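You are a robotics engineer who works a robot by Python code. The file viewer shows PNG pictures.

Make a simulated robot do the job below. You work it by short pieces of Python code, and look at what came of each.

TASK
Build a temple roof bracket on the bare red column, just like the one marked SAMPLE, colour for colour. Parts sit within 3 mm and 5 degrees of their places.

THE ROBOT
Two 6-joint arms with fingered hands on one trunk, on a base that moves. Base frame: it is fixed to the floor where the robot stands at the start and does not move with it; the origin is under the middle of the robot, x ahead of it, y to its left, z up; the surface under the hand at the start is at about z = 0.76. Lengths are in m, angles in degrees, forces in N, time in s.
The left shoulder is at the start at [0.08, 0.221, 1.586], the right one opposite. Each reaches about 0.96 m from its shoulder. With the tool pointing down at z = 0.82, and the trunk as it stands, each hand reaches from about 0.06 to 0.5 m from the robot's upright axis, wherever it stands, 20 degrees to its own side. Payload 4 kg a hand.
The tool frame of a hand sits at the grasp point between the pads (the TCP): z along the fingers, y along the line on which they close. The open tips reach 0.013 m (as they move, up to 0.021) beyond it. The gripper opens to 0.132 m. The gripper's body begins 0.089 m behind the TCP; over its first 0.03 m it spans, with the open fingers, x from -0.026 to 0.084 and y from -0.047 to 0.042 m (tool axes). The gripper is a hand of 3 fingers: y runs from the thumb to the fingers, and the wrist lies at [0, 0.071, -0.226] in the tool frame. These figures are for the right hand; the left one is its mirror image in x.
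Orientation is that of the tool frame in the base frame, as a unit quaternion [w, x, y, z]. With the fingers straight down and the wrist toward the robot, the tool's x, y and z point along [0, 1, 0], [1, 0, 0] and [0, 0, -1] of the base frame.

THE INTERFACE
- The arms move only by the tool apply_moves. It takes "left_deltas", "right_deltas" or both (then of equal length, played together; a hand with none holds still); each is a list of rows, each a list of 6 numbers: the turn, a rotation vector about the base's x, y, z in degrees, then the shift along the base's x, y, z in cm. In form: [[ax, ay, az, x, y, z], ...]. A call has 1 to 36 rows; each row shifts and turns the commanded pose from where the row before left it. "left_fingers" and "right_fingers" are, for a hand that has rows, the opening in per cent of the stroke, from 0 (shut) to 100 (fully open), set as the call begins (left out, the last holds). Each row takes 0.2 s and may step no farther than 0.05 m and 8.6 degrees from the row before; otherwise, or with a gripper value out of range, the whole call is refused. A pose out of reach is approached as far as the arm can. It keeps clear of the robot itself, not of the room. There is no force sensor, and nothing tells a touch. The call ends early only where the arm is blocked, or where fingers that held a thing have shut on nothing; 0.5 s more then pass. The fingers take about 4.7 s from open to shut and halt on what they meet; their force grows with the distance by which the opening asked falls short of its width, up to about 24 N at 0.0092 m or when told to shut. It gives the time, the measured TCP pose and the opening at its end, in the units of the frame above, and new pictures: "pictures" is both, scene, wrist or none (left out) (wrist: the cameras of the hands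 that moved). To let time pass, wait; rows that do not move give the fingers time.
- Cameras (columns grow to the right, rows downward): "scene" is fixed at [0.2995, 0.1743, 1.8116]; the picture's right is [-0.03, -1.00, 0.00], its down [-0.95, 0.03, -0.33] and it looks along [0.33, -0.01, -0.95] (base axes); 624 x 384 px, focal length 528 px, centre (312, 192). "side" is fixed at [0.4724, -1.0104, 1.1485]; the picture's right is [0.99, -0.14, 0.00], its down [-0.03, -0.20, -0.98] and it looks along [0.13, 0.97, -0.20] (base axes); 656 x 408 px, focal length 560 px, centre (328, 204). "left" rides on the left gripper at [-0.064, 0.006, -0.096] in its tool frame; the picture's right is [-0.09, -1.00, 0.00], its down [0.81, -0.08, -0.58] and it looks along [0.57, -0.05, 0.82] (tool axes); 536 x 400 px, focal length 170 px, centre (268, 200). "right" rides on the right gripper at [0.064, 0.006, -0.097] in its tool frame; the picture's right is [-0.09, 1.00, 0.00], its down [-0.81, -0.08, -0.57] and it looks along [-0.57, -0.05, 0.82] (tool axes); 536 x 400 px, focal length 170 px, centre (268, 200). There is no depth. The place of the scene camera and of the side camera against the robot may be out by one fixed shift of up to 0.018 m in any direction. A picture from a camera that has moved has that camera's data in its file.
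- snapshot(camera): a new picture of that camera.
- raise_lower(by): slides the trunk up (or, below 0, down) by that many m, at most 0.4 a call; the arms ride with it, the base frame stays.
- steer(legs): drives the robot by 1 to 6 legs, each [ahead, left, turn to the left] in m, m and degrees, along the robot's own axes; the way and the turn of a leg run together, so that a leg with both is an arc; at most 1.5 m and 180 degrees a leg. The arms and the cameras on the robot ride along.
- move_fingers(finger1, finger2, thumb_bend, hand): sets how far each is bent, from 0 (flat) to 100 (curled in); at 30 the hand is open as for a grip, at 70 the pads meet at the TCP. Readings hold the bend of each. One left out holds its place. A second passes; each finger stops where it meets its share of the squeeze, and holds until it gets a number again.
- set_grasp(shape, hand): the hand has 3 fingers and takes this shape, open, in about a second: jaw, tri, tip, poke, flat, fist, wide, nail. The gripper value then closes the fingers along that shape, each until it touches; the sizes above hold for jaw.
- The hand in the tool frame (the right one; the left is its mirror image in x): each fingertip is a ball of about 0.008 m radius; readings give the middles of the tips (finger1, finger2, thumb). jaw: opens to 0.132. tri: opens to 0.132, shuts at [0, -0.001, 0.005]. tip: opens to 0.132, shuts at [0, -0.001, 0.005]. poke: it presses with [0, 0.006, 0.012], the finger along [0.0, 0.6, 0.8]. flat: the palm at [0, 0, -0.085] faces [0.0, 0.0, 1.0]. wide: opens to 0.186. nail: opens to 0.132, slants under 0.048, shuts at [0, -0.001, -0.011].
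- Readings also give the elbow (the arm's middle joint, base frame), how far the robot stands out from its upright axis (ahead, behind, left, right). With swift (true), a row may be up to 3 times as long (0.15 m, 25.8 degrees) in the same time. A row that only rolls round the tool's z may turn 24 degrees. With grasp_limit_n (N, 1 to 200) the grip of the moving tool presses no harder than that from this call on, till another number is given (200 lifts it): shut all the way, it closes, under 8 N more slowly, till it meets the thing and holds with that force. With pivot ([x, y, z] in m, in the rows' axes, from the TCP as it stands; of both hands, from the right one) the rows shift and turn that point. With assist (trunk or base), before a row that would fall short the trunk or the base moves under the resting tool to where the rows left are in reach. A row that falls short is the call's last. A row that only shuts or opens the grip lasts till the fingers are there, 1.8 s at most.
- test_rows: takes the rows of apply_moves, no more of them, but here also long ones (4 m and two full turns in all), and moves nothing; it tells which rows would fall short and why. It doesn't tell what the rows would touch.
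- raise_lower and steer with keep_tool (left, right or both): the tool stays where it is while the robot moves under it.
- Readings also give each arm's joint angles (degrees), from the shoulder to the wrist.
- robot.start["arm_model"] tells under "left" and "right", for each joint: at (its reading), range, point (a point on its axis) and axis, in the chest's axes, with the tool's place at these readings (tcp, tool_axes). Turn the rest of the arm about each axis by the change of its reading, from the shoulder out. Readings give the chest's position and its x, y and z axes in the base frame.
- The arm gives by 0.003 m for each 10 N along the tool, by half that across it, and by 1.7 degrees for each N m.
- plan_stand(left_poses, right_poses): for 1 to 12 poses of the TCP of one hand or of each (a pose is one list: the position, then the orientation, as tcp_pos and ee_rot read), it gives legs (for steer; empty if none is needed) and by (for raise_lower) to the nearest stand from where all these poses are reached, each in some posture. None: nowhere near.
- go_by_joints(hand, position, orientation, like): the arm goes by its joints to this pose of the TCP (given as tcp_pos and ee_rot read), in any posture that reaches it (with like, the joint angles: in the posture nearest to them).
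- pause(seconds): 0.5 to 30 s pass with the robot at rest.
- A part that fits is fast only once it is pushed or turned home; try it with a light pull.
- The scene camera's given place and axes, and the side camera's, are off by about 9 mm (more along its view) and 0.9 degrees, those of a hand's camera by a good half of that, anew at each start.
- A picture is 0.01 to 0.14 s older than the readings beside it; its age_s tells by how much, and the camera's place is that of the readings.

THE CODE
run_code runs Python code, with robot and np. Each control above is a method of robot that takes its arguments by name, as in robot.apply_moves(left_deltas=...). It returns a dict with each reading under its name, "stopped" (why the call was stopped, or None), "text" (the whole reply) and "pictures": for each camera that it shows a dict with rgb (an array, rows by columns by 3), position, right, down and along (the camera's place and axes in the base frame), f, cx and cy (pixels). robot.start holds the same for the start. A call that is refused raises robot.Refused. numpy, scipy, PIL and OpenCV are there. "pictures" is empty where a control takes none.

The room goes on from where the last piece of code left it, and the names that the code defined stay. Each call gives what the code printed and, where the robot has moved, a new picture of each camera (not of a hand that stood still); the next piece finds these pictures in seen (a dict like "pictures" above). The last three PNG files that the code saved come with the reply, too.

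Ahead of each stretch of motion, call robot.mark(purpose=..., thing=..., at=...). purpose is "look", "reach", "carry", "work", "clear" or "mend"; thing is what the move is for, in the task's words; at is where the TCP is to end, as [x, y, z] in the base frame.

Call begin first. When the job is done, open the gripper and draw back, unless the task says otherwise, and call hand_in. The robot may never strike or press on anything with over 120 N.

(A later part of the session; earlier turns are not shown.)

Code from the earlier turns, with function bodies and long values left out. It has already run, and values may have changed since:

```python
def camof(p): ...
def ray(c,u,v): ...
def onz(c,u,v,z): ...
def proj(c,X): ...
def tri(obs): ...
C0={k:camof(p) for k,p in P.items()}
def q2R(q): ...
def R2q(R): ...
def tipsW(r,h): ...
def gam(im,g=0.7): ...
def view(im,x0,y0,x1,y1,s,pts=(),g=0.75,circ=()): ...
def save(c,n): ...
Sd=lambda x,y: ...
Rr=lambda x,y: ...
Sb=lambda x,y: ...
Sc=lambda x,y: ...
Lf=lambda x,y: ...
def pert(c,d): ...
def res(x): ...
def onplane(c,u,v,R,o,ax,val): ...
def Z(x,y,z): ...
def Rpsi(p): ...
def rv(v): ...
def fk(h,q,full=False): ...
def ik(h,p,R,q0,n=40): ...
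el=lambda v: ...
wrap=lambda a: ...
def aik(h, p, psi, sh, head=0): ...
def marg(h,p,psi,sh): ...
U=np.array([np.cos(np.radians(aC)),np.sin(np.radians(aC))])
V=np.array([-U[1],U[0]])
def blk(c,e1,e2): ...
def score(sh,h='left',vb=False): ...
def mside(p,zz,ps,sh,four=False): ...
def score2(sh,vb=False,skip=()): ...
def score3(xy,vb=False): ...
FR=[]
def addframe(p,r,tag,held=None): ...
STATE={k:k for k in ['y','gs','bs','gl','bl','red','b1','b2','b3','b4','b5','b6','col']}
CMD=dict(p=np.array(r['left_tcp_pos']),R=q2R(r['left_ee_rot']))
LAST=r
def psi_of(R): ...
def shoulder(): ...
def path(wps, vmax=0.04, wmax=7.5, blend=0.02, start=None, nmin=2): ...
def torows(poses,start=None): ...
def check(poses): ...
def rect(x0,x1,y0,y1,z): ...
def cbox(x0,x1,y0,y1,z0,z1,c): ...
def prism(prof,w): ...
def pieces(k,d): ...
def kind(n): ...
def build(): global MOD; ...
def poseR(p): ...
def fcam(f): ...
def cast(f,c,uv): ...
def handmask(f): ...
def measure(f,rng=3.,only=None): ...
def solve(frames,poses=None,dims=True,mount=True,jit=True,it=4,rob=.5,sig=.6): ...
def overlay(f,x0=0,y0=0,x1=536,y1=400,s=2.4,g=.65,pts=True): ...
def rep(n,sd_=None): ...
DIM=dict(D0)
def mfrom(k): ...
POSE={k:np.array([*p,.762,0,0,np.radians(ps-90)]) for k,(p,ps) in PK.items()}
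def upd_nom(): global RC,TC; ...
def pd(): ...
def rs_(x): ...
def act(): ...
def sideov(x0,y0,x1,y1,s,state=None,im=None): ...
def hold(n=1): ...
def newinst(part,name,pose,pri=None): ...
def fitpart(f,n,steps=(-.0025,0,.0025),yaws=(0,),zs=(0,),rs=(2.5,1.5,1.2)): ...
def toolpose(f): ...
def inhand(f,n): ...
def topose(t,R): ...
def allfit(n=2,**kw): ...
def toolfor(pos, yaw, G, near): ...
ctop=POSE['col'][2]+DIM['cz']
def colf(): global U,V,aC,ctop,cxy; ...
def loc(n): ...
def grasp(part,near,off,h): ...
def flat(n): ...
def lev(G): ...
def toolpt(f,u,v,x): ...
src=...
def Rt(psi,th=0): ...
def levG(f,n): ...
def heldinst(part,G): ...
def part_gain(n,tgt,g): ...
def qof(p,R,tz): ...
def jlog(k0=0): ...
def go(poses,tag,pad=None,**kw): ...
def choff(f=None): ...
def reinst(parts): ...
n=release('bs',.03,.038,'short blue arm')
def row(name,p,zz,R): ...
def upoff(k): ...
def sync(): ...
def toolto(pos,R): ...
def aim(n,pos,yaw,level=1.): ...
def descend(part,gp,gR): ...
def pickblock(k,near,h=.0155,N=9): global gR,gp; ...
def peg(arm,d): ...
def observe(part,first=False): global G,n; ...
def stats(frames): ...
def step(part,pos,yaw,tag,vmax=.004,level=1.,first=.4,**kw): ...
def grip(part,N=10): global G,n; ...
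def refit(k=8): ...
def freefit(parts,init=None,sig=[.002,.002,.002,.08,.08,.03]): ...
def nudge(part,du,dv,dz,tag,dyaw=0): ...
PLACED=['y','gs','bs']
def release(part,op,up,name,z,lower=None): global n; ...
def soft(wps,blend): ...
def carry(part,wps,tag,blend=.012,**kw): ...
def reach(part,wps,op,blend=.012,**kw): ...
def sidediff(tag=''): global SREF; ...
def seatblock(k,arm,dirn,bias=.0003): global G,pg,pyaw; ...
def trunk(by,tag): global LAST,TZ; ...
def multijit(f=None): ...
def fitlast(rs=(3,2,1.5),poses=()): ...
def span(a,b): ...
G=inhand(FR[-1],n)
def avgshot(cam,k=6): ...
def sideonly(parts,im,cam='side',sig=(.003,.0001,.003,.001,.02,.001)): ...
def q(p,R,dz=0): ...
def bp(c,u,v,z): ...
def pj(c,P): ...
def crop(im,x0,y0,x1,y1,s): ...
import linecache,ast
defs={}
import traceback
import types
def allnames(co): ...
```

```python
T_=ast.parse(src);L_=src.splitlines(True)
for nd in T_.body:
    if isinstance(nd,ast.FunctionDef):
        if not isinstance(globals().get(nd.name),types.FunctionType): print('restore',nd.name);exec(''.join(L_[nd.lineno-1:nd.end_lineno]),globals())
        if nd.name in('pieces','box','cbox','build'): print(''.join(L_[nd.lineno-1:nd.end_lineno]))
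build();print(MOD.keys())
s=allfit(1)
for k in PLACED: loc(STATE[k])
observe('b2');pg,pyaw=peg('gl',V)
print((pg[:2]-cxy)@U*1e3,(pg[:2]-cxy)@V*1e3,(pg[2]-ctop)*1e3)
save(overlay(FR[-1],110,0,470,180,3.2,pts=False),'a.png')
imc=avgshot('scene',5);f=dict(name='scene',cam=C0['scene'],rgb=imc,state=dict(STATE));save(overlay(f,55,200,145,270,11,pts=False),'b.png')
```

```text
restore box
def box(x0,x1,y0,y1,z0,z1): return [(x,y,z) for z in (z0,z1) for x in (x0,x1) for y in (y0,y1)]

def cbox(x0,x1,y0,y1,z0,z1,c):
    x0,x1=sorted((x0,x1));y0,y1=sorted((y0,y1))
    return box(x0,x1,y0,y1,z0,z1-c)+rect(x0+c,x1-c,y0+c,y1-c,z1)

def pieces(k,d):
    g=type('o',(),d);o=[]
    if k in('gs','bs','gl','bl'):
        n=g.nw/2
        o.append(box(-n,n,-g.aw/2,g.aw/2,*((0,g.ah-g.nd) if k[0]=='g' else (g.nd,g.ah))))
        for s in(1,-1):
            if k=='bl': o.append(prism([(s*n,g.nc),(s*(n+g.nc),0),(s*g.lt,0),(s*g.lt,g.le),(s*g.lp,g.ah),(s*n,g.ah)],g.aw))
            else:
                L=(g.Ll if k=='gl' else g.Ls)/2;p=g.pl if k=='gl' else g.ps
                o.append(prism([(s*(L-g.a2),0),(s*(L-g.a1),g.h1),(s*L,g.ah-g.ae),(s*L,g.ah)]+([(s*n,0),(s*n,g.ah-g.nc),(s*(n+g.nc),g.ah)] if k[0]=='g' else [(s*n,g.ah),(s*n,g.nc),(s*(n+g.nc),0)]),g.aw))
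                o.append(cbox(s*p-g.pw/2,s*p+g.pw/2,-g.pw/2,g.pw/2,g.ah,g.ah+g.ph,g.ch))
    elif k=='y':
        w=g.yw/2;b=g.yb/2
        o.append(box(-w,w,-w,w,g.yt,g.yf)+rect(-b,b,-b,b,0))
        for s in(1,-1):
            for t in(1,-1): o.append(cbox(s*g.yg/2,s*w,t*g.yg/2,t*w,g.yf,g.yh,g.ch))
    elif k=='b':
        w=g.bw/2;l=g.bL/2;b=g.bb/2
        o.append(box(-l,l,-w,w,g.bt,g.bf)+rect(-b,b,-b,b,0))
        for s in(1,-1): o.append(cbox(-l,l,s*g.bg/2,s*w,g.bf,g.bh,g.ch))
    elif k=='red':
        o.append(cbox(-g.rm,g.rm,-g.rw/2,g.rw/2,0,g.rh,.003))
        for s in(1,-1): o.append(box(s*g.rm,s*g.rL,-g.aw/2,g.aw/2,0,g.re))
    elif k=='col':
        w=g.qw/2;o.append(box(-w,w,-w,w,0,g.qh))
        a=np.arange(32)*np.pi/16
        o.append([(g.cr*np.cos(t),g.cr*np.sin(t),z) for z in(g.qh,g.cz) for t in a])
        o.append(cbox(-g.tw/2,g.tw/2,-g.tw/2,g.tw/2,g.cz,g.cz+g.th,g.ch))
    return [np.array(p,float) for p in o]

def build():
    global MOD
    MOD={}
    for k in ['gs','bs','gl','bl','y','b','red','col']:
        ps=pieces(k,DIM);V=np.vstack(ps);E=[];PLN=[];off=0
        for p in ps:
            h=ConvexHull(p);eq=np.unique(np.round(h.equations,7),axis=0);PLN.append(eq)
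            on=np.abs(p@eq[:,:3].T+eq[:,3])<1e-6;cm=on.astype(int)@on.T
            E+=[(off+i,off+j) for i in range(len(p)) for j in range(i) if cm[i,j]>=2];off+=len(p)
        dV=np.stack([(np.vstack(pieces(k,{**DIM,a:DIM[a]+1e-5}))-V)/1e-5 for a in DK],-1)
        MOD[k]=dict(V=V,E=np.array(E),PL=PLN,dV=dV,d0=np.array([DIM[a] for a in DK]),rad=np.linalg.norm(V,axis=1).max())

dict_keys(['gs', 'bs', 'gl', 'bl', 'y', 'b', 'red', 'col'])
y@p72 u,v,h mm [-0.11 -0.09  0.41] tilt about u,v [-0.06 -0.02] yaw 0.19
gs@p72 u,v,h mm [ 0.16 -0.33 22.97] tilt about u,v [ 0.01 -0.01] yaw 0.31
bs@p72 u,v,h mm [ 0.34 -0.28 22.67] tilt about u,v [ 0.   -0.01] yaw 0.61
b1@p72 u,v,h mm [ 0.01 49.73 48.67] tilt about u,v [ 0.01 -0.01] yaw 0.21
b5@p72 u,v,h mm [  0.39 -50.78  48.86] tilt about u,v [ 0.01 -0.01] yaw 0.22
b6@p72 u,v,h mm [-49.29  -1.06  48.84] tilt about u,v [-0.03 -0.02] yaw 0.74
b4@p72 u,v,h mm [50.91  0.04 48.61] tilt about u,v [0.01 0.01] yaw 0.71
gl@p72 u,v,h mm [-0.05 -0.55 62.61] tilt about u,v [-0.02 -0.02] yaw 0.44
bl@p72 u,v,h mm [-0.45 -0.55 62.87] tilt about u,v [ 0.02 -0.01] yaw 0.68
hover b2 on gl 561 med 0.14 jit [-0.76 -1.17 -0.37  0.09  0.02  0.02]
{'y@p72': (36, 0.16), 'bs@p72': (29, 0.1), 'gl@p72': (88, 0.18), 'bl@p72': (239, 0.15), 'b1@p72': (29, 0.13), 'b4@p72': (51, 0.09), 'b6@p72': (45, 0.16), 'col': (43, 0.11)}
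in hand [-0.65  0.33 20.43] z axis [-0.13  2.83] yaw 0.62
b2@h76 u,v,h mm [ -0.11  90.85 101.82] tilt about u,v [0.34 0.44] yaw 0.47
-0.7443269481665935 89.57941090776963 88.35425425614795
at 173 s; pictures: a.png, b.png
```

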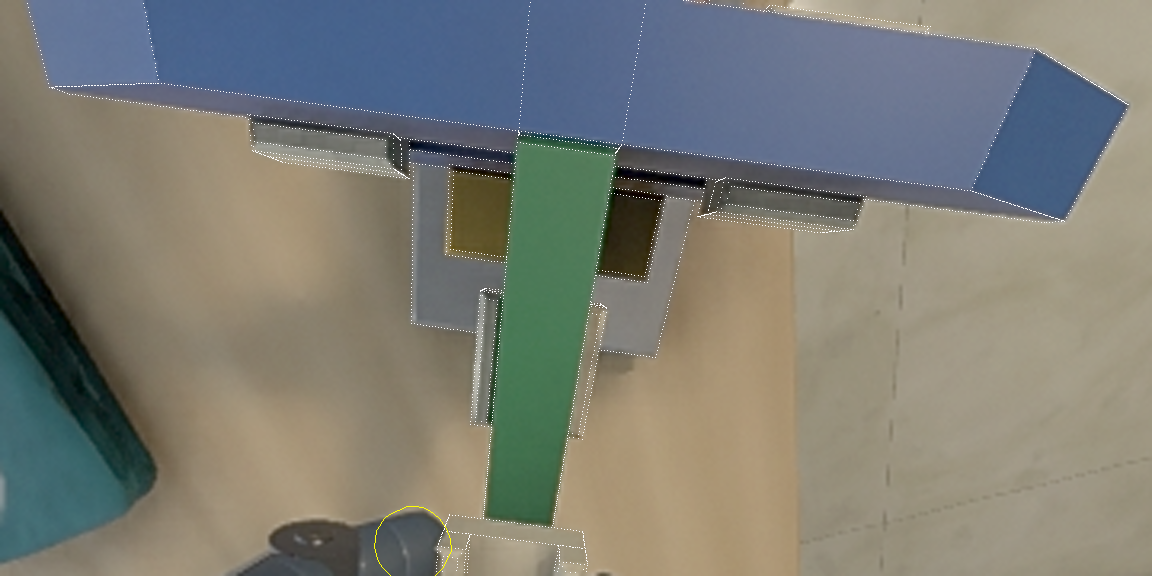

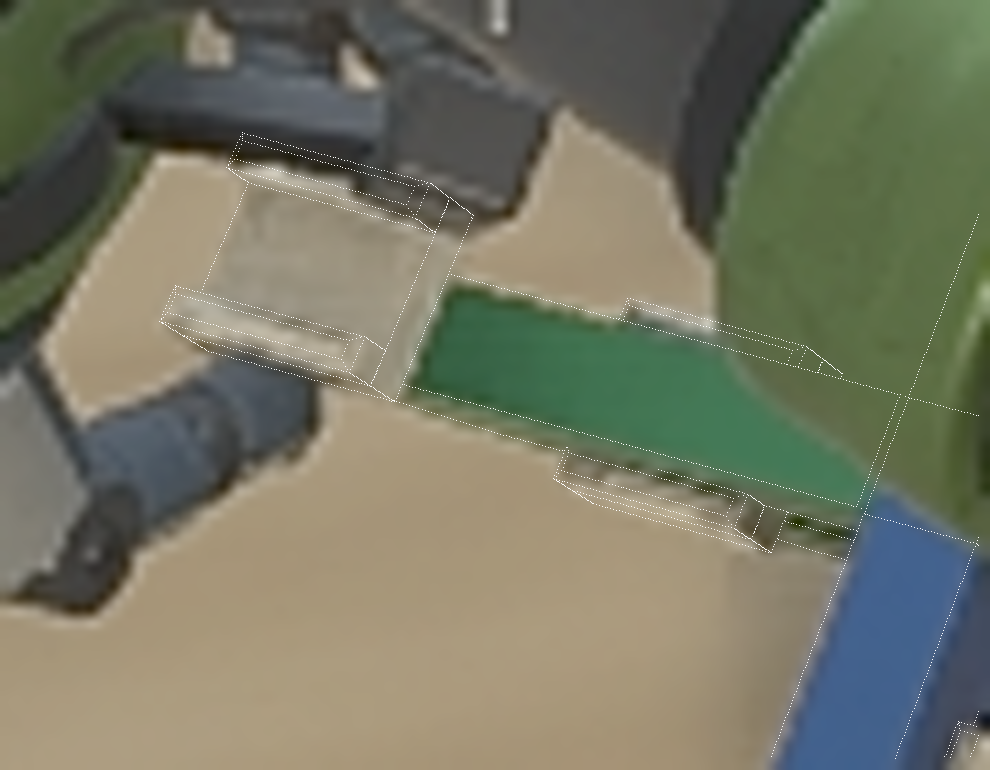

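```python
upoff(.7)
seatblock('b2','gl',V,.0003)
print(LAST['left_opening'])
save(overlay(FR[-1],110,0,470,240,3.0,pts=False),'a.png')
save(sideov(235,130,325,200,11,im=avgshot('side',3)),'b.png')
```

```text
chain offset [1.2 2.7 0.6] [ 0.05  0.32 -0.04]
in hand [-0.65  0.33 20.43] z axis [-0.13  2.83] yaw 0.62
b2 near t 174.2 stopped None cmd [0.5521 0.5621 0.9701] err mm [-0.8  0.8 -1.2] rot [0.04 0.05 0.1 ] op 0.0264 [[-0.0128, 0.022, 0.0057], [0.0114, 0.0216, 0.0053], [0.0001, -0.0213, 0.004]] [81.0, 25.8, 0.0, 60.2, -35.6, -97.8, -72.3] chest [0.1376, -0.0587, 1.5813]
frame 77
b2 near 621 med 0.15 jit [ 0.47  0.43 -0.37  0.03 -0.03  0.15]
{'y@p72': (38, 0.21), 'bs@p72': (31, 0.1), 'gl@p72': (89, 0.22), 'bl@p72': (258, 0.15), 'b1@p72': (30, 0.14), 'b4@p72': (64, 0.13), 'b6@p72': (64, 0.15), 'col': (46, 0.13)}
in hand [-0.71  0.39 20.31] z axis [-0.12  2.9 ] yaw 0.72
b2@h77 u,v,h mm [-1.33 91.07 94.57] tilt about u,v [0.31 0.48] yaw 0.36
chain offset [ 1.   4.1 -1.6] [ 0.02  0.29 -0.02]
>> off target u,v,z [-0.58  1.19 -1.78]
HOLD
0.0264
at 174 s; pictures: scene, left, side, a.png, b.png
```

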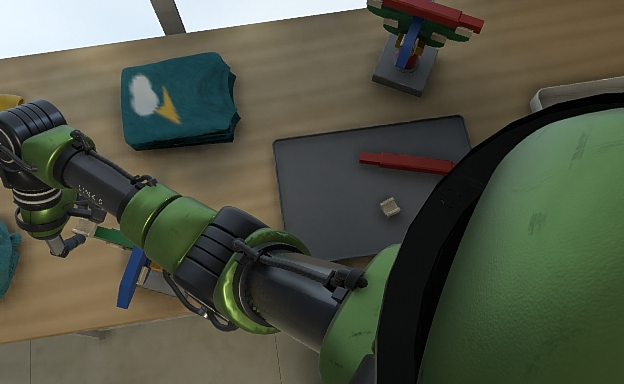

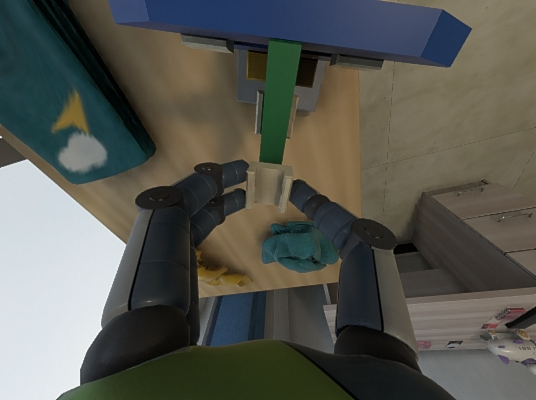

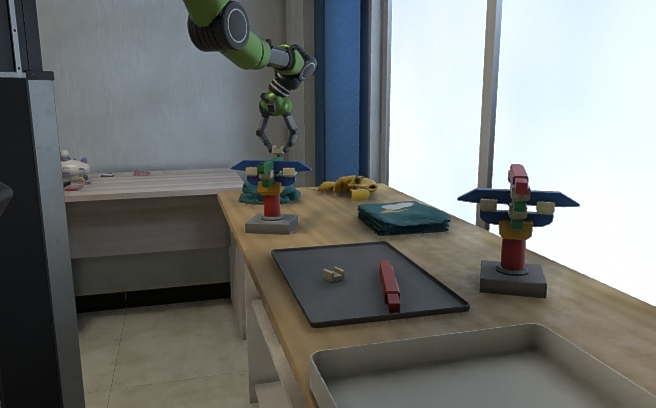

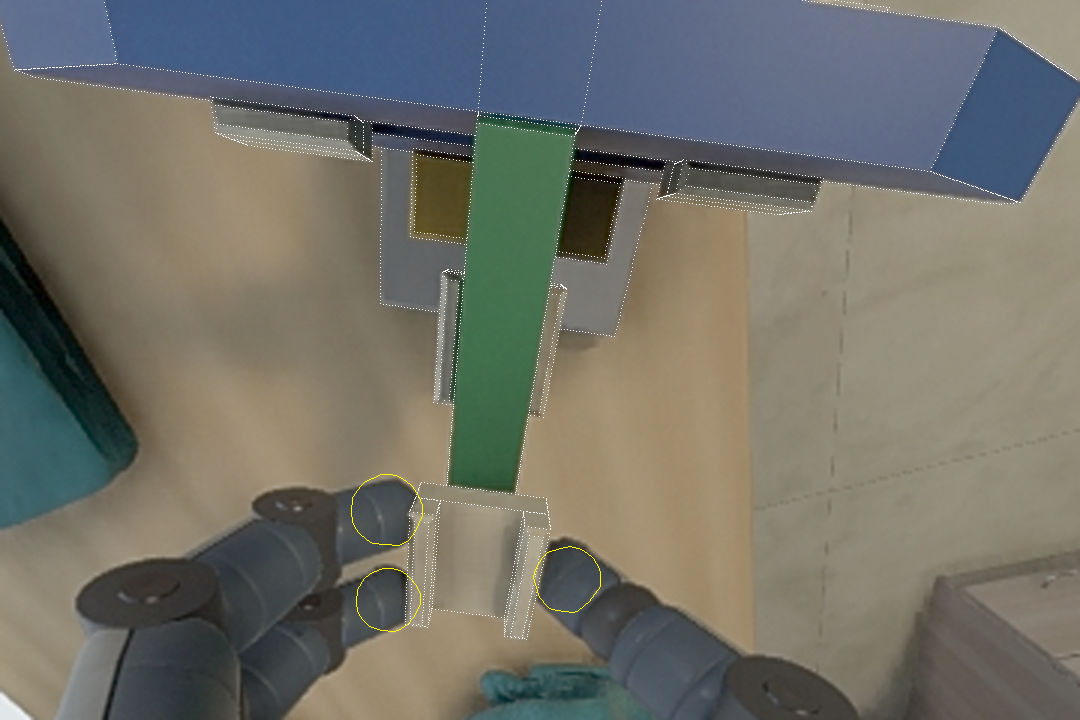

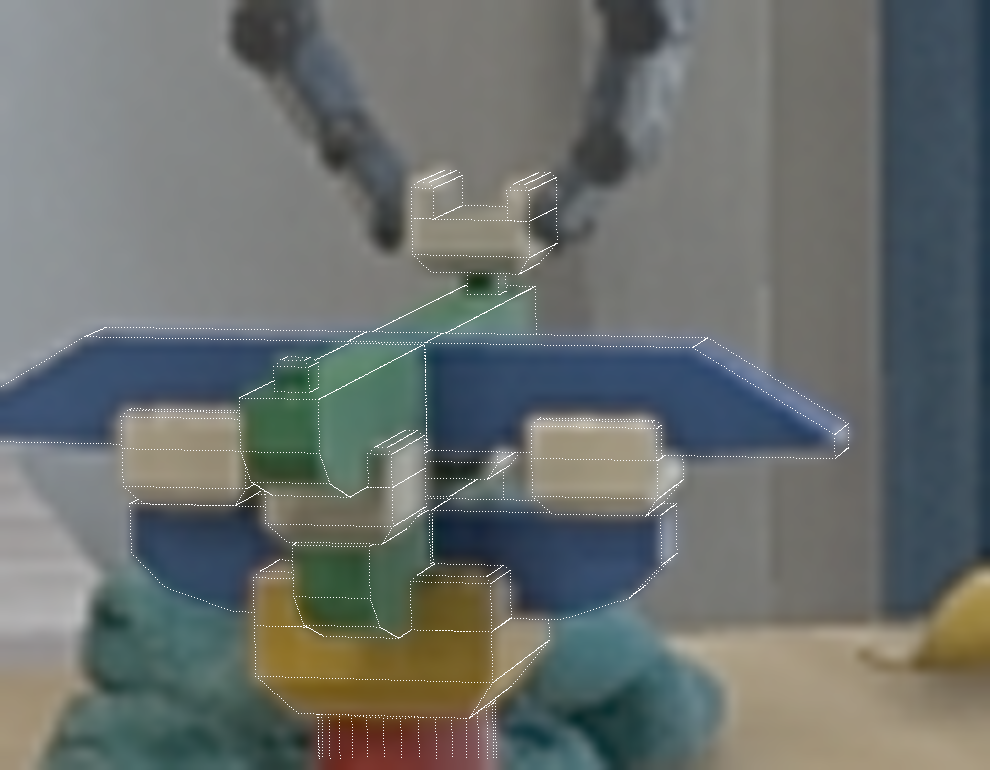

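```python
sync();pA=CMD['p']+np.r_[.0005*U-.0013*V,-.0002];pB=pA+[0,0,-.0013]
go([(pA,CMD['R']),(pB,CMD['R'])],'b2 centre');observe('b2');upoff(.6)
d=POSE[n][:3]-pg;print('>>',np.round(np.array([d[:2]@U,d[:2]@V,d[2]])*1e3,2))
save(overlay(FR[-1],110,0,470,240,3.0,pts=False),'a.png')
save(sideov(235,130,325,200,11,im=avgshot('side',3)),'b.png')
```

```text
b2 centre t 175.1 stopped None cmd [0.5519 0.5618 0.9671] err mm [ 0.2 -1.6 -0.1] rot [ 0.14 -0.03 -0.07] op 0.0264 [[-0.0128, 0.022, 0.0057], [0.0114, 0.0216, 0.0053], [0.0001, -0.0213, 0.004]] [80.9, 25.4, 0.0, 60.5, -35.6, -97.8, -72.2] chest [0.1376, -0.0588, 1.5813]
frame 78
b2 centre 598 med 0.15 jit [0.69 0.14 0.38 0.08 0.06 0.01]
{'y@p72': (38, 0.25), 'bs@p72': (31, 0.14), 'gl@p72': (87, 0.19), 'bl@p72': (256, 0.12), 'b1@p72': (30, 0.14), 'b4@p72': (57, 0.16), 'b6@p72': (52, 0.18), 'col': (46, 0.17)}
in hand [-0.7   0.4  20.27] z axis [-0.13  2.93] yaw 0.68
b2@h78 u,v,h mm [-0.6  89.01 93.65] tilt about u,v [0.41 0.53] yaw 0.39
chain offset [ 1.   3.2 -1. ] [ 0.11  0.27 -0.03]
>> [ 0.15 -0.57  5.3 ]
at 175 s; pictures: scene, side, a.png, b.png
```

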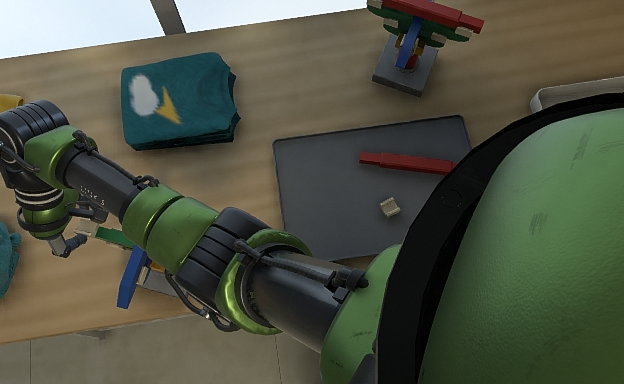

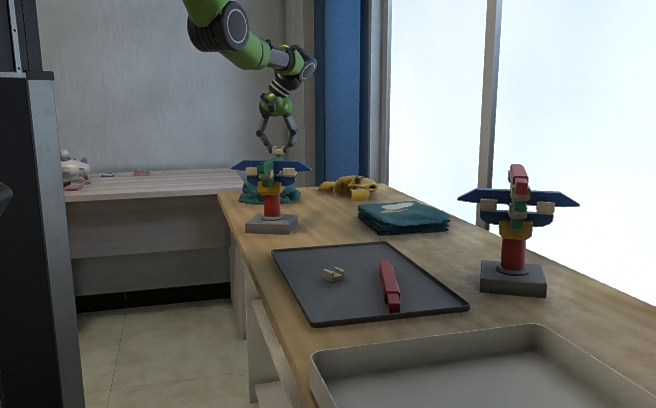

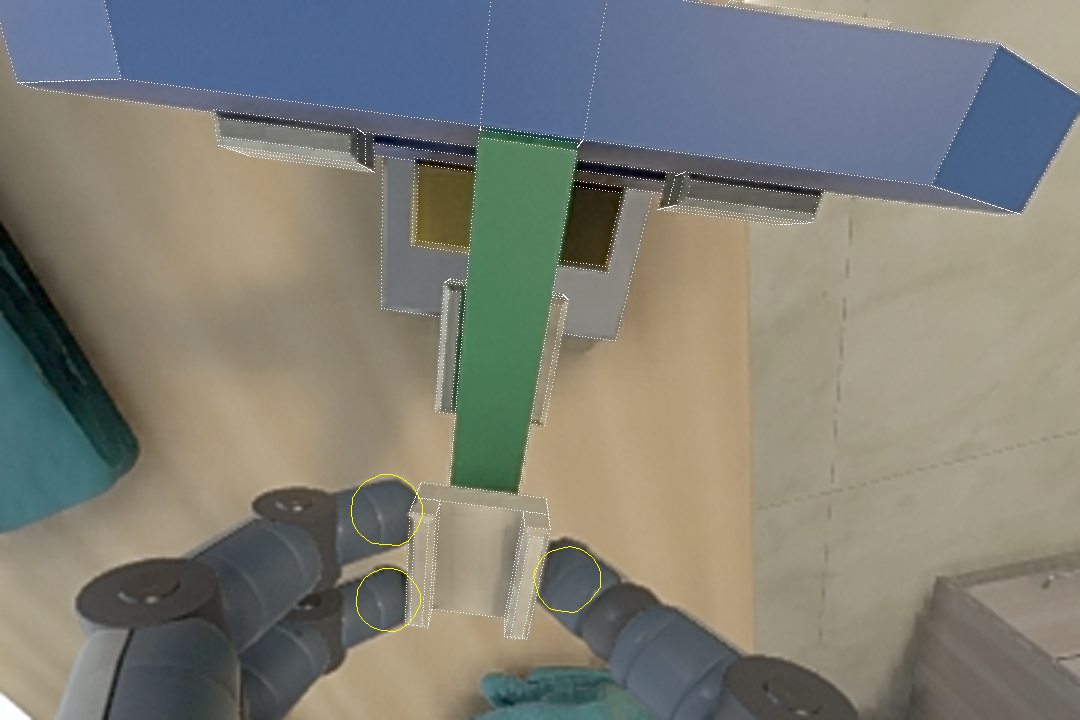

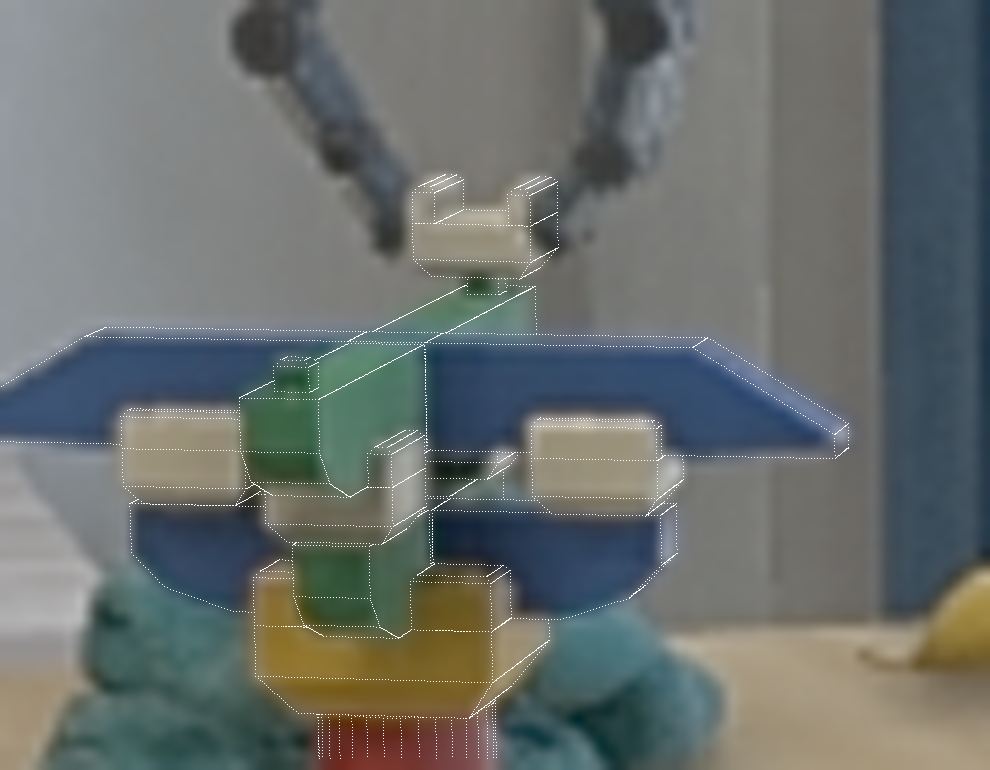

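```python
sync();pA=CMD['p']+np.r_[.0003*V,-.0016];pB=pA+[0,0,-.0016]
go([(pA,CMD['R']),(pB,CMD['R'])],'b2 on');observe('b2');upoff(.6)
d=POSE[n][:3]-pg;print('>>',np.round(np.array([d[:2]@U,d[:2]@V,d[2]])*1e3,2))
save(overlay(FR[-1],110,0,470,240,3.0,pts=False),'a.png')
save(sideov(235,130,325,200,11,im=avgshot('side',3)),'b.png')
```

```text
b2 on t 176.0 stopped None cmd [0.552  0.5617 0.964 ] err mm [ 0.1 -0.7  0.3] rot [ 0.08 -0.02 -0.06] op 0.0266 [[-0.0128, 0.022, 0.0057], [0.0114, 0.0216, 0.0053], [0.0001, -0.0213, 0.004]] [80.9, 25.6, 0.0, 59.8, -35.5, -97.3, -71.8] chest [0.1374, -0.0588, 1.5813]
frame 79
b2 on 612 med 0.18 jit [ 0.34 -0.55 -0.44 -0.3   0.06  0.  ]
{'y@p72': (40, 0.29), 'bs@p72': (32, 0.23), 'gl@p72': (97, 0.28), 'bl@p72': (255, 0.16), 'b1@p72': (30, 0.11), 'b4@p72': (58, 0.15), 'b6@p72': (52, 0.2), 'col': (47, 0.12)}
in hand [-0.56  0.49 19.6 ] z axis [-0.59  2.89] yaw 0.52
b2@h79 u,v,h mm [-0.73 89.08 92.25] tilt about u,v [1.27 0.47] yaw 0.6
chain offset [0.6 2.8 0.1] [0.48 0.12 0.01]
>> [ 0.02 -0.5   3.89]
at 176 s; pictures: scene, side, a.png, b.png
```

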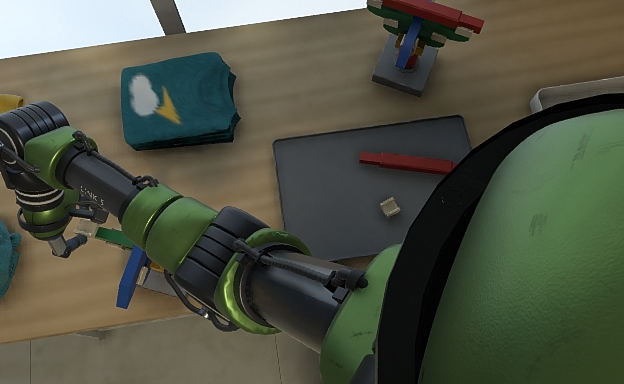

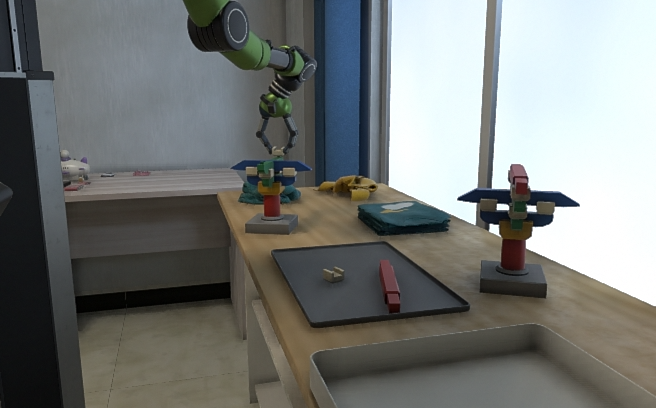

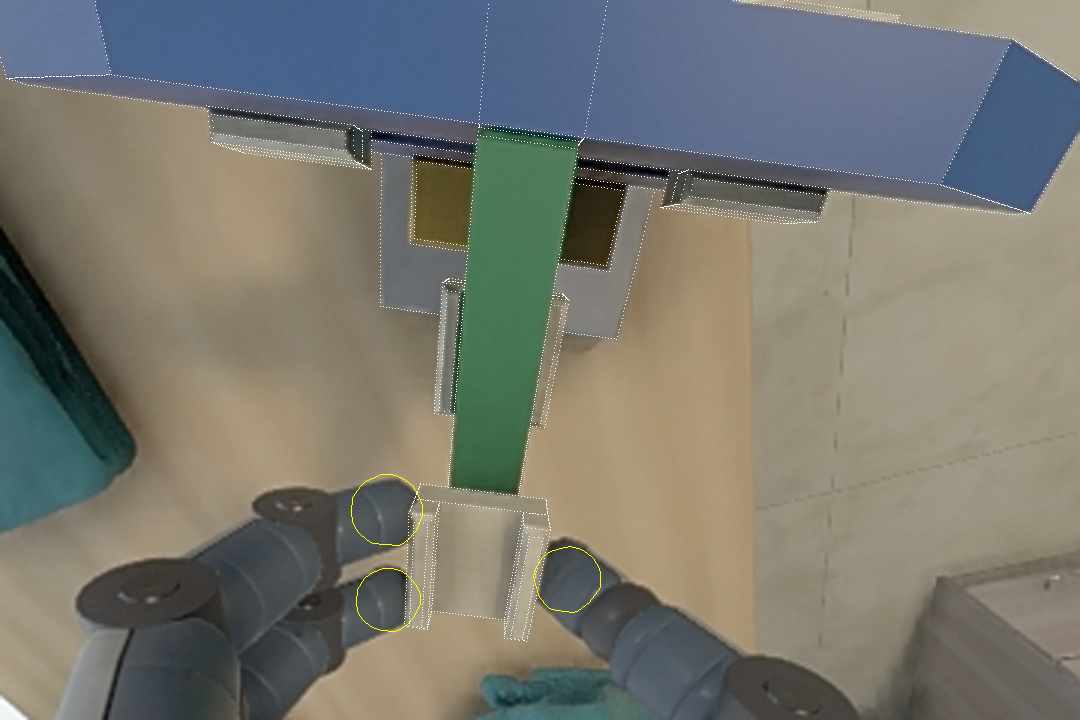

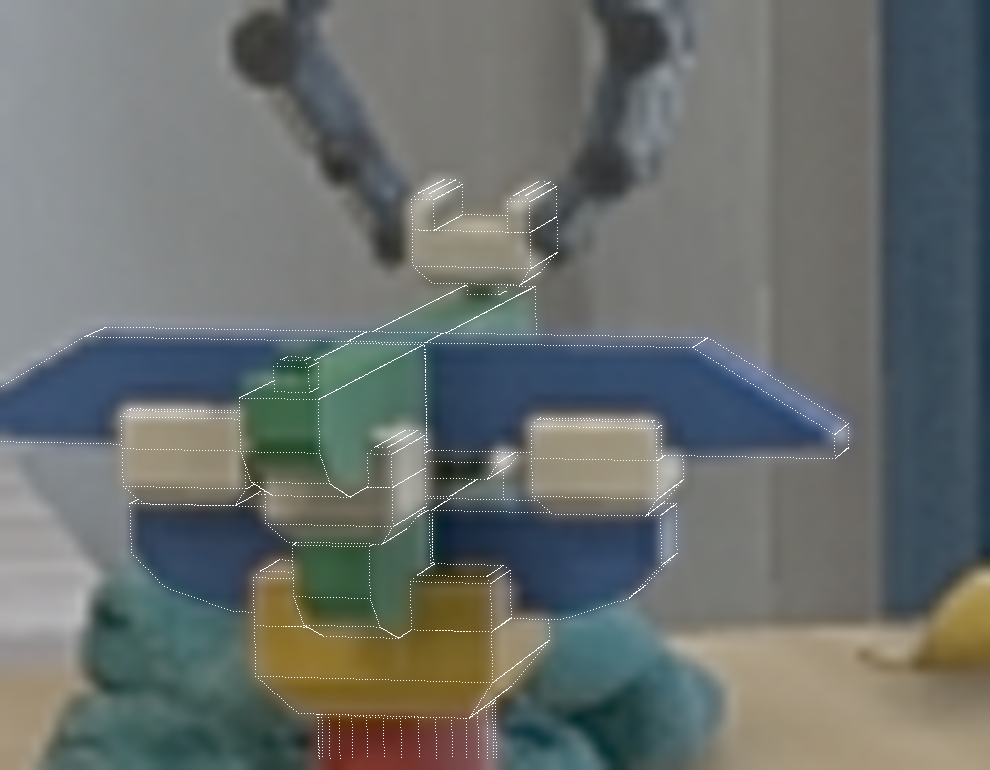

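```python
def tiltinit(parts,deg,piv_v,piv_h):
    ini={};Rq=rv(np.r_[U,0]*np.radians(deg));pv=np.r_[cxy+piv_v*V,ctop+piv_h]
    for k_ in parts:
        p_=POSE[STATE[k_]][:3];ini[k_]=np.r_[pv+Rq@(p_-pv)-p_,U*np.radians(deg),0]
    return ini
st0=dict(FR[-1]['state'])
prt=['gs','bs','b1','b5','b4','b6','gl','bl']
FR[-1]['jit']=np.zeros(6)
out,fs=freefit(prt,tiltinit(prt,-2,.028,.023))
pp=POSE[FR[-1]['state']['gl']];axg=poseR(pp);pk=pp[:3]+axg[:,0]*np.sign(axg[:2,0]@V)*DIM['pl']+axg[:,2]*(DIM['ah']+.006)
print('peg shoulder',(pk[:2]-cxy)@U*1e3,(pk[:2]-cxy)@V*1e3,(pk[2]-ctop)*1e3);loc(STATE['b2'])
save(overlay(FR[-1],110,0,470,240,3.0,pts=False),'a.png')
save(sideov(235,130,325,200,11,state=FR[-1]['state'],im=avgshot('side',5)),'b.png')
```

```text
b2 on 499 med 0.16 jit [ 0.55 -0.16  0.5  -0.06  0.    0.01]
side 73 med 0.21 jit [0. 0. 0. 0. 0. 0.]
gs@t79 u,v,h mm [ 0.75 -0.13 23.24] tilt about u,v [-1.4   1.52] yaw -0.22
   sd [1.33 1.95 1.78 2.85 3.44 0.99]
bs@t79 u,v,h mm [ 0.73 -0.29 22.43] tilt about u,v [-0.18 -0.45] yaw 0.64
   sd [1.15 0.97 0.73 1.89 1.14 0.21]
b1@t79 u,v,h mm [-0.28 49.76 48.09] tilt about u,v [0.05 0.51] yaw -0.18
   sd [1.11 0.98 1.31 3.21 3.25 1.01]
b5@t79 u,v,h mm [  0.56 -50.71  49.14] tilt about u,v [-0.24  0.08] yaw 0.08
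   sd [1.   1.96 1.81 4.19 3.88 1.56]
b4@t79 u,v,h mm [51.19 -1.21 48.78] tilt about u,v [-6.28 -0.88] yaw 0.57
   sd [0.58 0.49 1.25 1.31 1.5  0.82]
b6@t79 u,v,h mm [-49.84  -1.64  48.25] tilt about u,v [-5.46 -0.22] yaw 0.67
   sd [0.46 0.41 0.64 1.08 1.31 0.53]
gl@t79 u,v,h mm [-0.17 -0.76 62.18] tilt about u,v [-1.77  0.  ] yaw 0.53
   sd [1.1  1.76 0.62 0.84 2.6  0.17]
bl@t79 u,v,h mm [-0.09 -0.93 62.74] tilt about u,v [-7.39  0.01] yaw 0.63
   sd [0.55 0.19 0.26 0.28 0.36 0.11]
peg shoulder -0.9998190066833178 90.3066237319293 91.1470044511179
b2@h79 u,v,h mm [-0.81 89.44 91.44] tilt about u,v [1.04 0.4 ] yaw 0.55
at 176 s; pictures: a.png, b.png
```

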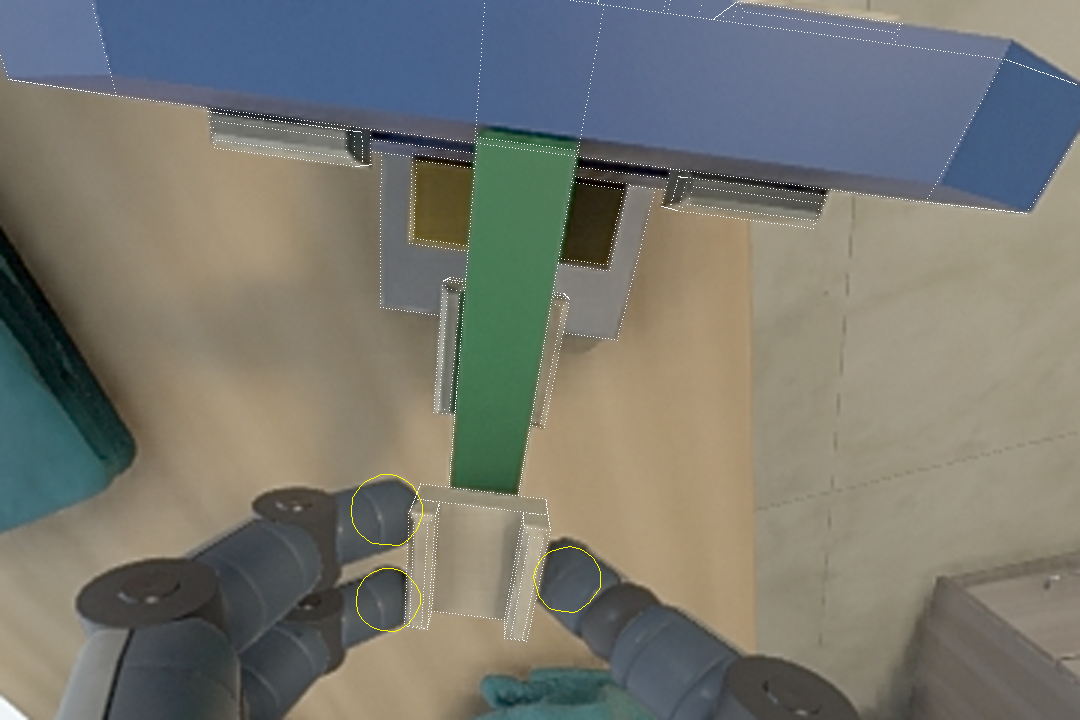

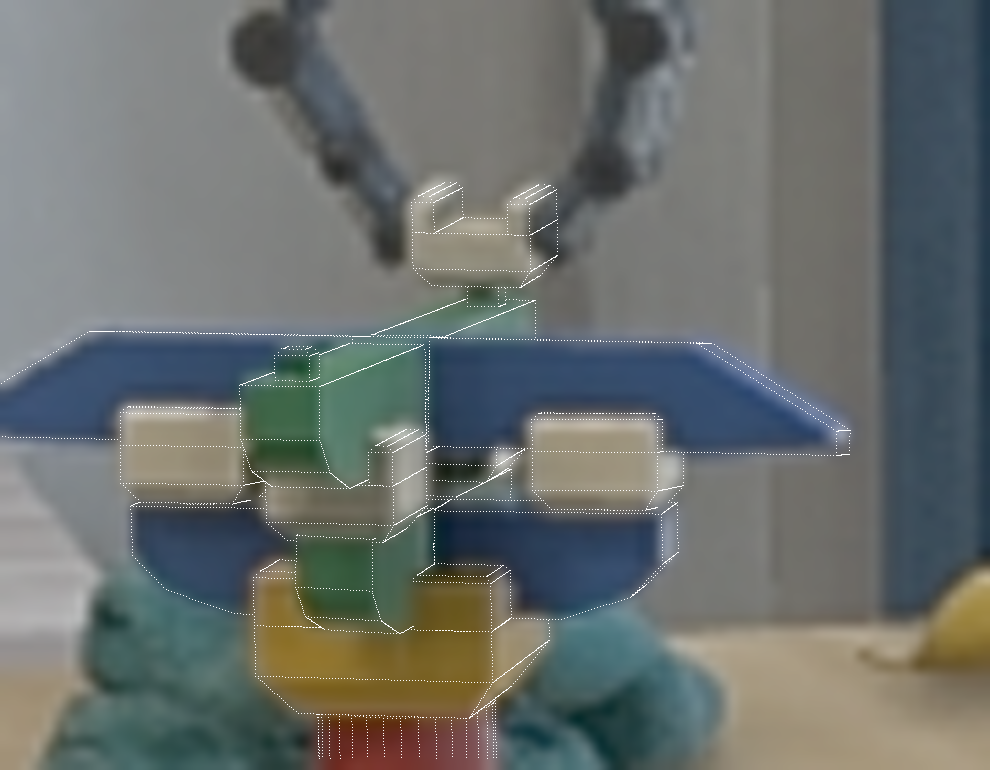

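```python
FR[-1]['state']=st0;FR[-1]['use']=['col',STATE['y']];measure(FR[-1],1.3)
robot.mark(purpose="mend",thing="cream block",at=[float(v) for v in CMD['p']+np.r_[.0011*V,0]])
sync();pA=CMD['p']+np.r_[.0011*V,.0003]
go([(pA,CMD['R']),(pA,CMD['R'])],'b2 ease');observe('b2')
d=POSE[n][:3]-pg;print('>>',np.round(np.array([d[:2]@U,d[:2]@V,d[2]])*1e3,2))
save(overlay(FR[-1],110,0,470,240,3.0,pts=False),'a.png')
save(sideov(235,130,325,200,11,im=avgshot('side',3)),'b.png')
```

```text
b2 ease t 176.9 stopped None cmd [0.5521 0.5624 0.965 ] err mm [-0.4 -0.2 -1. ] rot [-0.16  0.07 -0.08] op 0.0266 [[-0.0128, 0.022, 0.0057], [0.0114, 0.0216, 0.0053], [0.0001, -0.0213, 0.004]] [81.0, 25.9, 0.0, 59.3, -35.5, -97.1, -71.8] chest [0.1374, -0.0588, 1.5813]
frame 80
b2 ease 636 med 0.29 jit [-0.35 -2.13 -1.27 -0.54  0.07  0.04]
{'y@p72': (40, 0.79), 'bs@p72': (33, 0.91), 'gl@p72': (100, 0.28), 'bl@p72': (264, 0.31), 'b1@p72': (31, 0.17), 'b4@p72': (74, 0.16), 'b6@p72': (46, 0.22), 'col': (47, 0.16)}
in hand [-0.54  0.44 19.78] z axis [-0.81  2.83] yaw 0.33
b2@h80 u,v,h mm [-1.01 89.32 91.71] tilt about u,v [1.7  0.43] yaw 0.82
>> [-0.27 -0.26  3.35]
at 177 s; pictures: scene, side, a.png, b.png
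```

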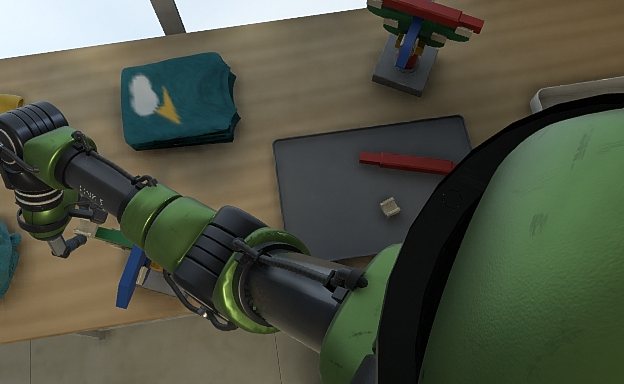

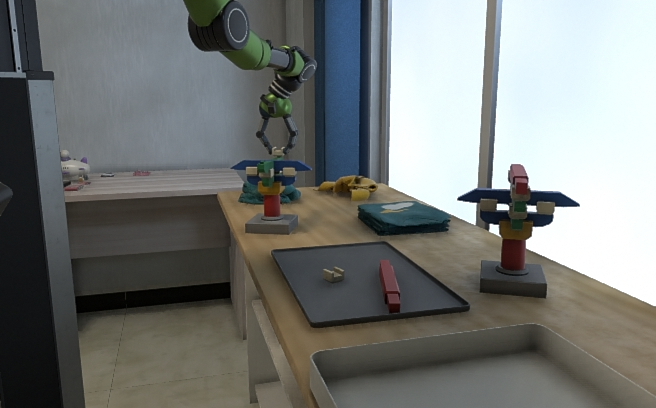

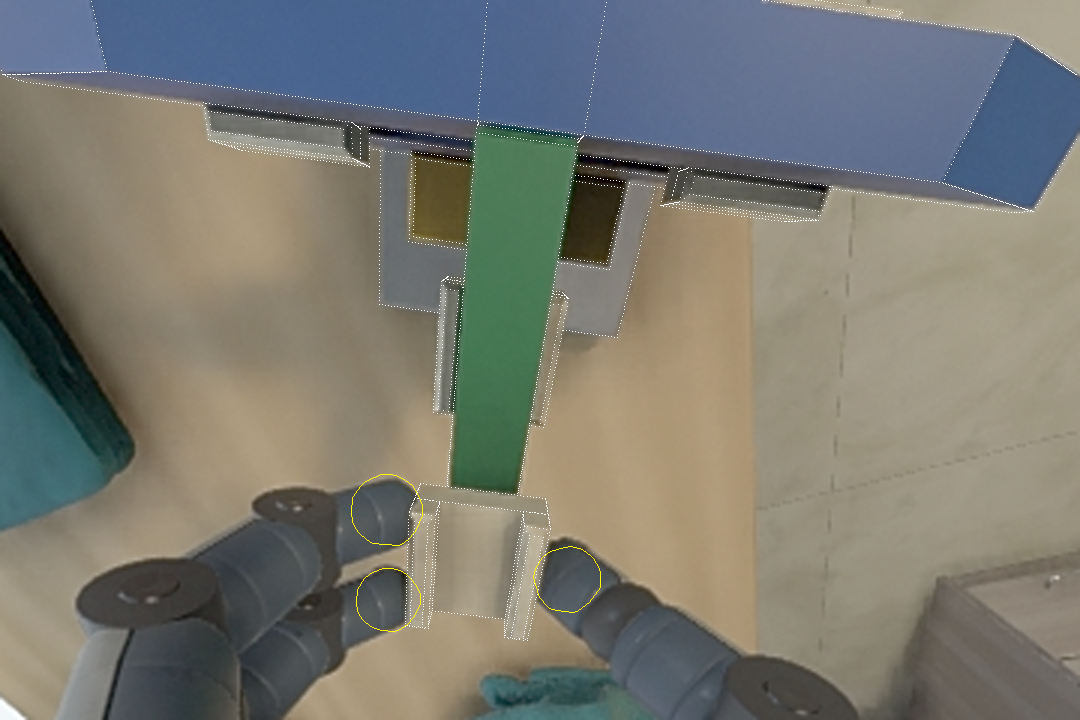

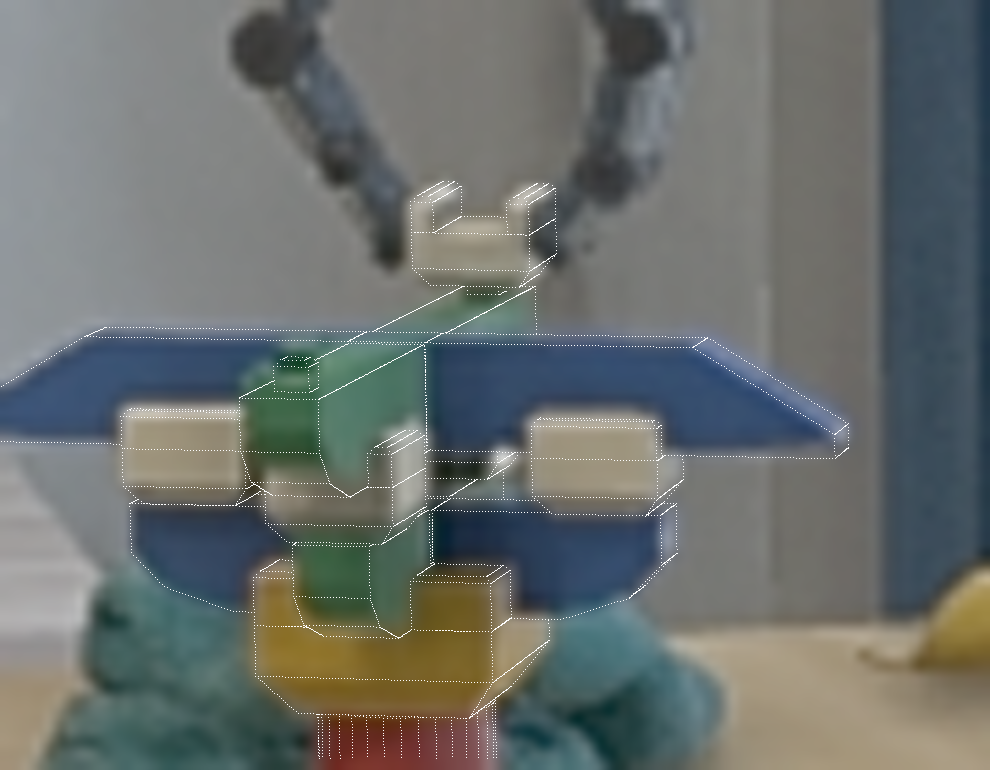

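```python
from scipy.optimize import least_squares as lsq_
def groupfit(parts,x0,frames_extra,held):
    f=FR[-1];base={k:POSE[STATE[k]].copy() for k in parts};pv=np.r_[cxy,ctop+.06]
    st=dict(STATE)
    for k in parts: st[k]=k+'@G'
    fh=dict(f);fh['state']=st;fh['jit']=np.zeros(6);fh['use']=[v for k,v in st.items() if k!=held];fh.pop('mask',None)
    fr=[fh]+[dict(name=nm,cam=C0[nm],rgb=im_,state=st,use=[st[k] for k in use],tag=nm,jit=np.zeros(6)) for nm,im_,use in frames_extra]
    def setx(x):
        Rq=rv(x[3:6]);fh['jit']=x[6:12].copy()
        for k in parts: POSE[k+'@G']=topose(pv+Rq@(base[k][:3]-pv)+x[:3],Rq@poseR(base[k]))
        if held:
            t,R=toolpose(fh);st[held]=held+'@hG';POSE[st[held]]=topose(t+R@G[0],R@G[1])
    def resid(x):
        setx(x);r=[]
        for g in fr:
            c=fcam(g)
            for nn,o in g['obs'].items():
                m=MOD[kind(nn)];p=POSE[nn];X=(m['V'][o['I']]*(1-o['T'])+m['V'][o['J']]*o['T'])@poseR(p).T+p[:3]
                r.append(((proj(c,X)-o['m'])*o['n']).sum(1)*o['w']*(1 if g is fh else 1.7))
        return np.concatenate(r+[.2*x[6:12]/np.array([.0005]*3+[.001]*3)])
    x=np.r_[x0,np.zeros(6)]
    for rg in (2.5,2,1.5,1.3):
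        setx(x)
        for g in fr: measure(g,rg if g is fh else 1.3)
        x=lsq_(resid,x,loss='cauchy',f_scale=.5,x_scale=1e-3,diff_step=None,max_nfev=12).x
    r=resid(x);print('cost',round(np.median(np.abs(r)),3),len(r),'du,dv,dz',np.round(np.array([x[:2]@U,x[:2]@V,x[2]])*1e3,2),'rot u,v,z',np.round(np.degrees([x[3:5]@U,x[3:5]@V,x[5]]),2),'jit',np.round(x[6:]*[1e3,1e3,1e3,57,57,57],2))
    return x,fr
def pegin(fr,held,dirn):
    pp=POSE['gl@G'];a_=poseR(pp);pk=pp[:3]+a_[:,0]*np.sign(a_[:2,0]@dirn)*DIM['pl']+a_[:,2]*(DIM['ah']+DIM['ph']);d_=POSE[held+'@hG'][:3]-pk
    print('block minus peg top u,v,z',np.round(np.array([d_[:2]@U,d_[:2]@V,d_[2]])*1e3,2));loc(held+'@hG')
ims=avgshot('side',6)
for deg in (-1.5,-2.5):
    x0=np.r_[-np.radians(deg)*.037*V,-np.radians(deg)*.028,U*np.radians(deg),0]
    xg,frs=groupfit(prt,x0,[('side',ims,prt)],'b2');pegin(frs,'b2',V)
save(overlay(frs[0],110,0,470,240,3.0,pts=False),'a.png')
save(overlay(frs[1],235,130,325,200,11,pts=False),'b.png')
```

```text
cost 0.113 736 du,dv,dz [-0.2   0.53  0.98] rot u,v,z [-1.29 -0.33  0.03] jit [-0.07 -0.07 -0.46 -0.03  0.04 -0.01]
block minus peg top u,v,z [-0.13 -0.5  -2.67]
b2@hG u,v,h mm [-1.34 90.39 91.66] tilt about u,v [1.21 0.33] yaw 0.82
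cost 0.131 466 du,dv,dz [-0.42  1.29 -0.01] rot u,v,z [-3.97 -0.47 -0.03] jit [ 0.29 -0.98  0.15 -0.16 -0.03 -0.01]
block minus peg top u,v,z [-0.07 -2.87  1.69]
b2@hG u,v,h mm [-1.46 90.24 90.77] tilt about u,v [1.34 0.28] yaw 0.79
at 177 s; pictures: a.png, b.png
```

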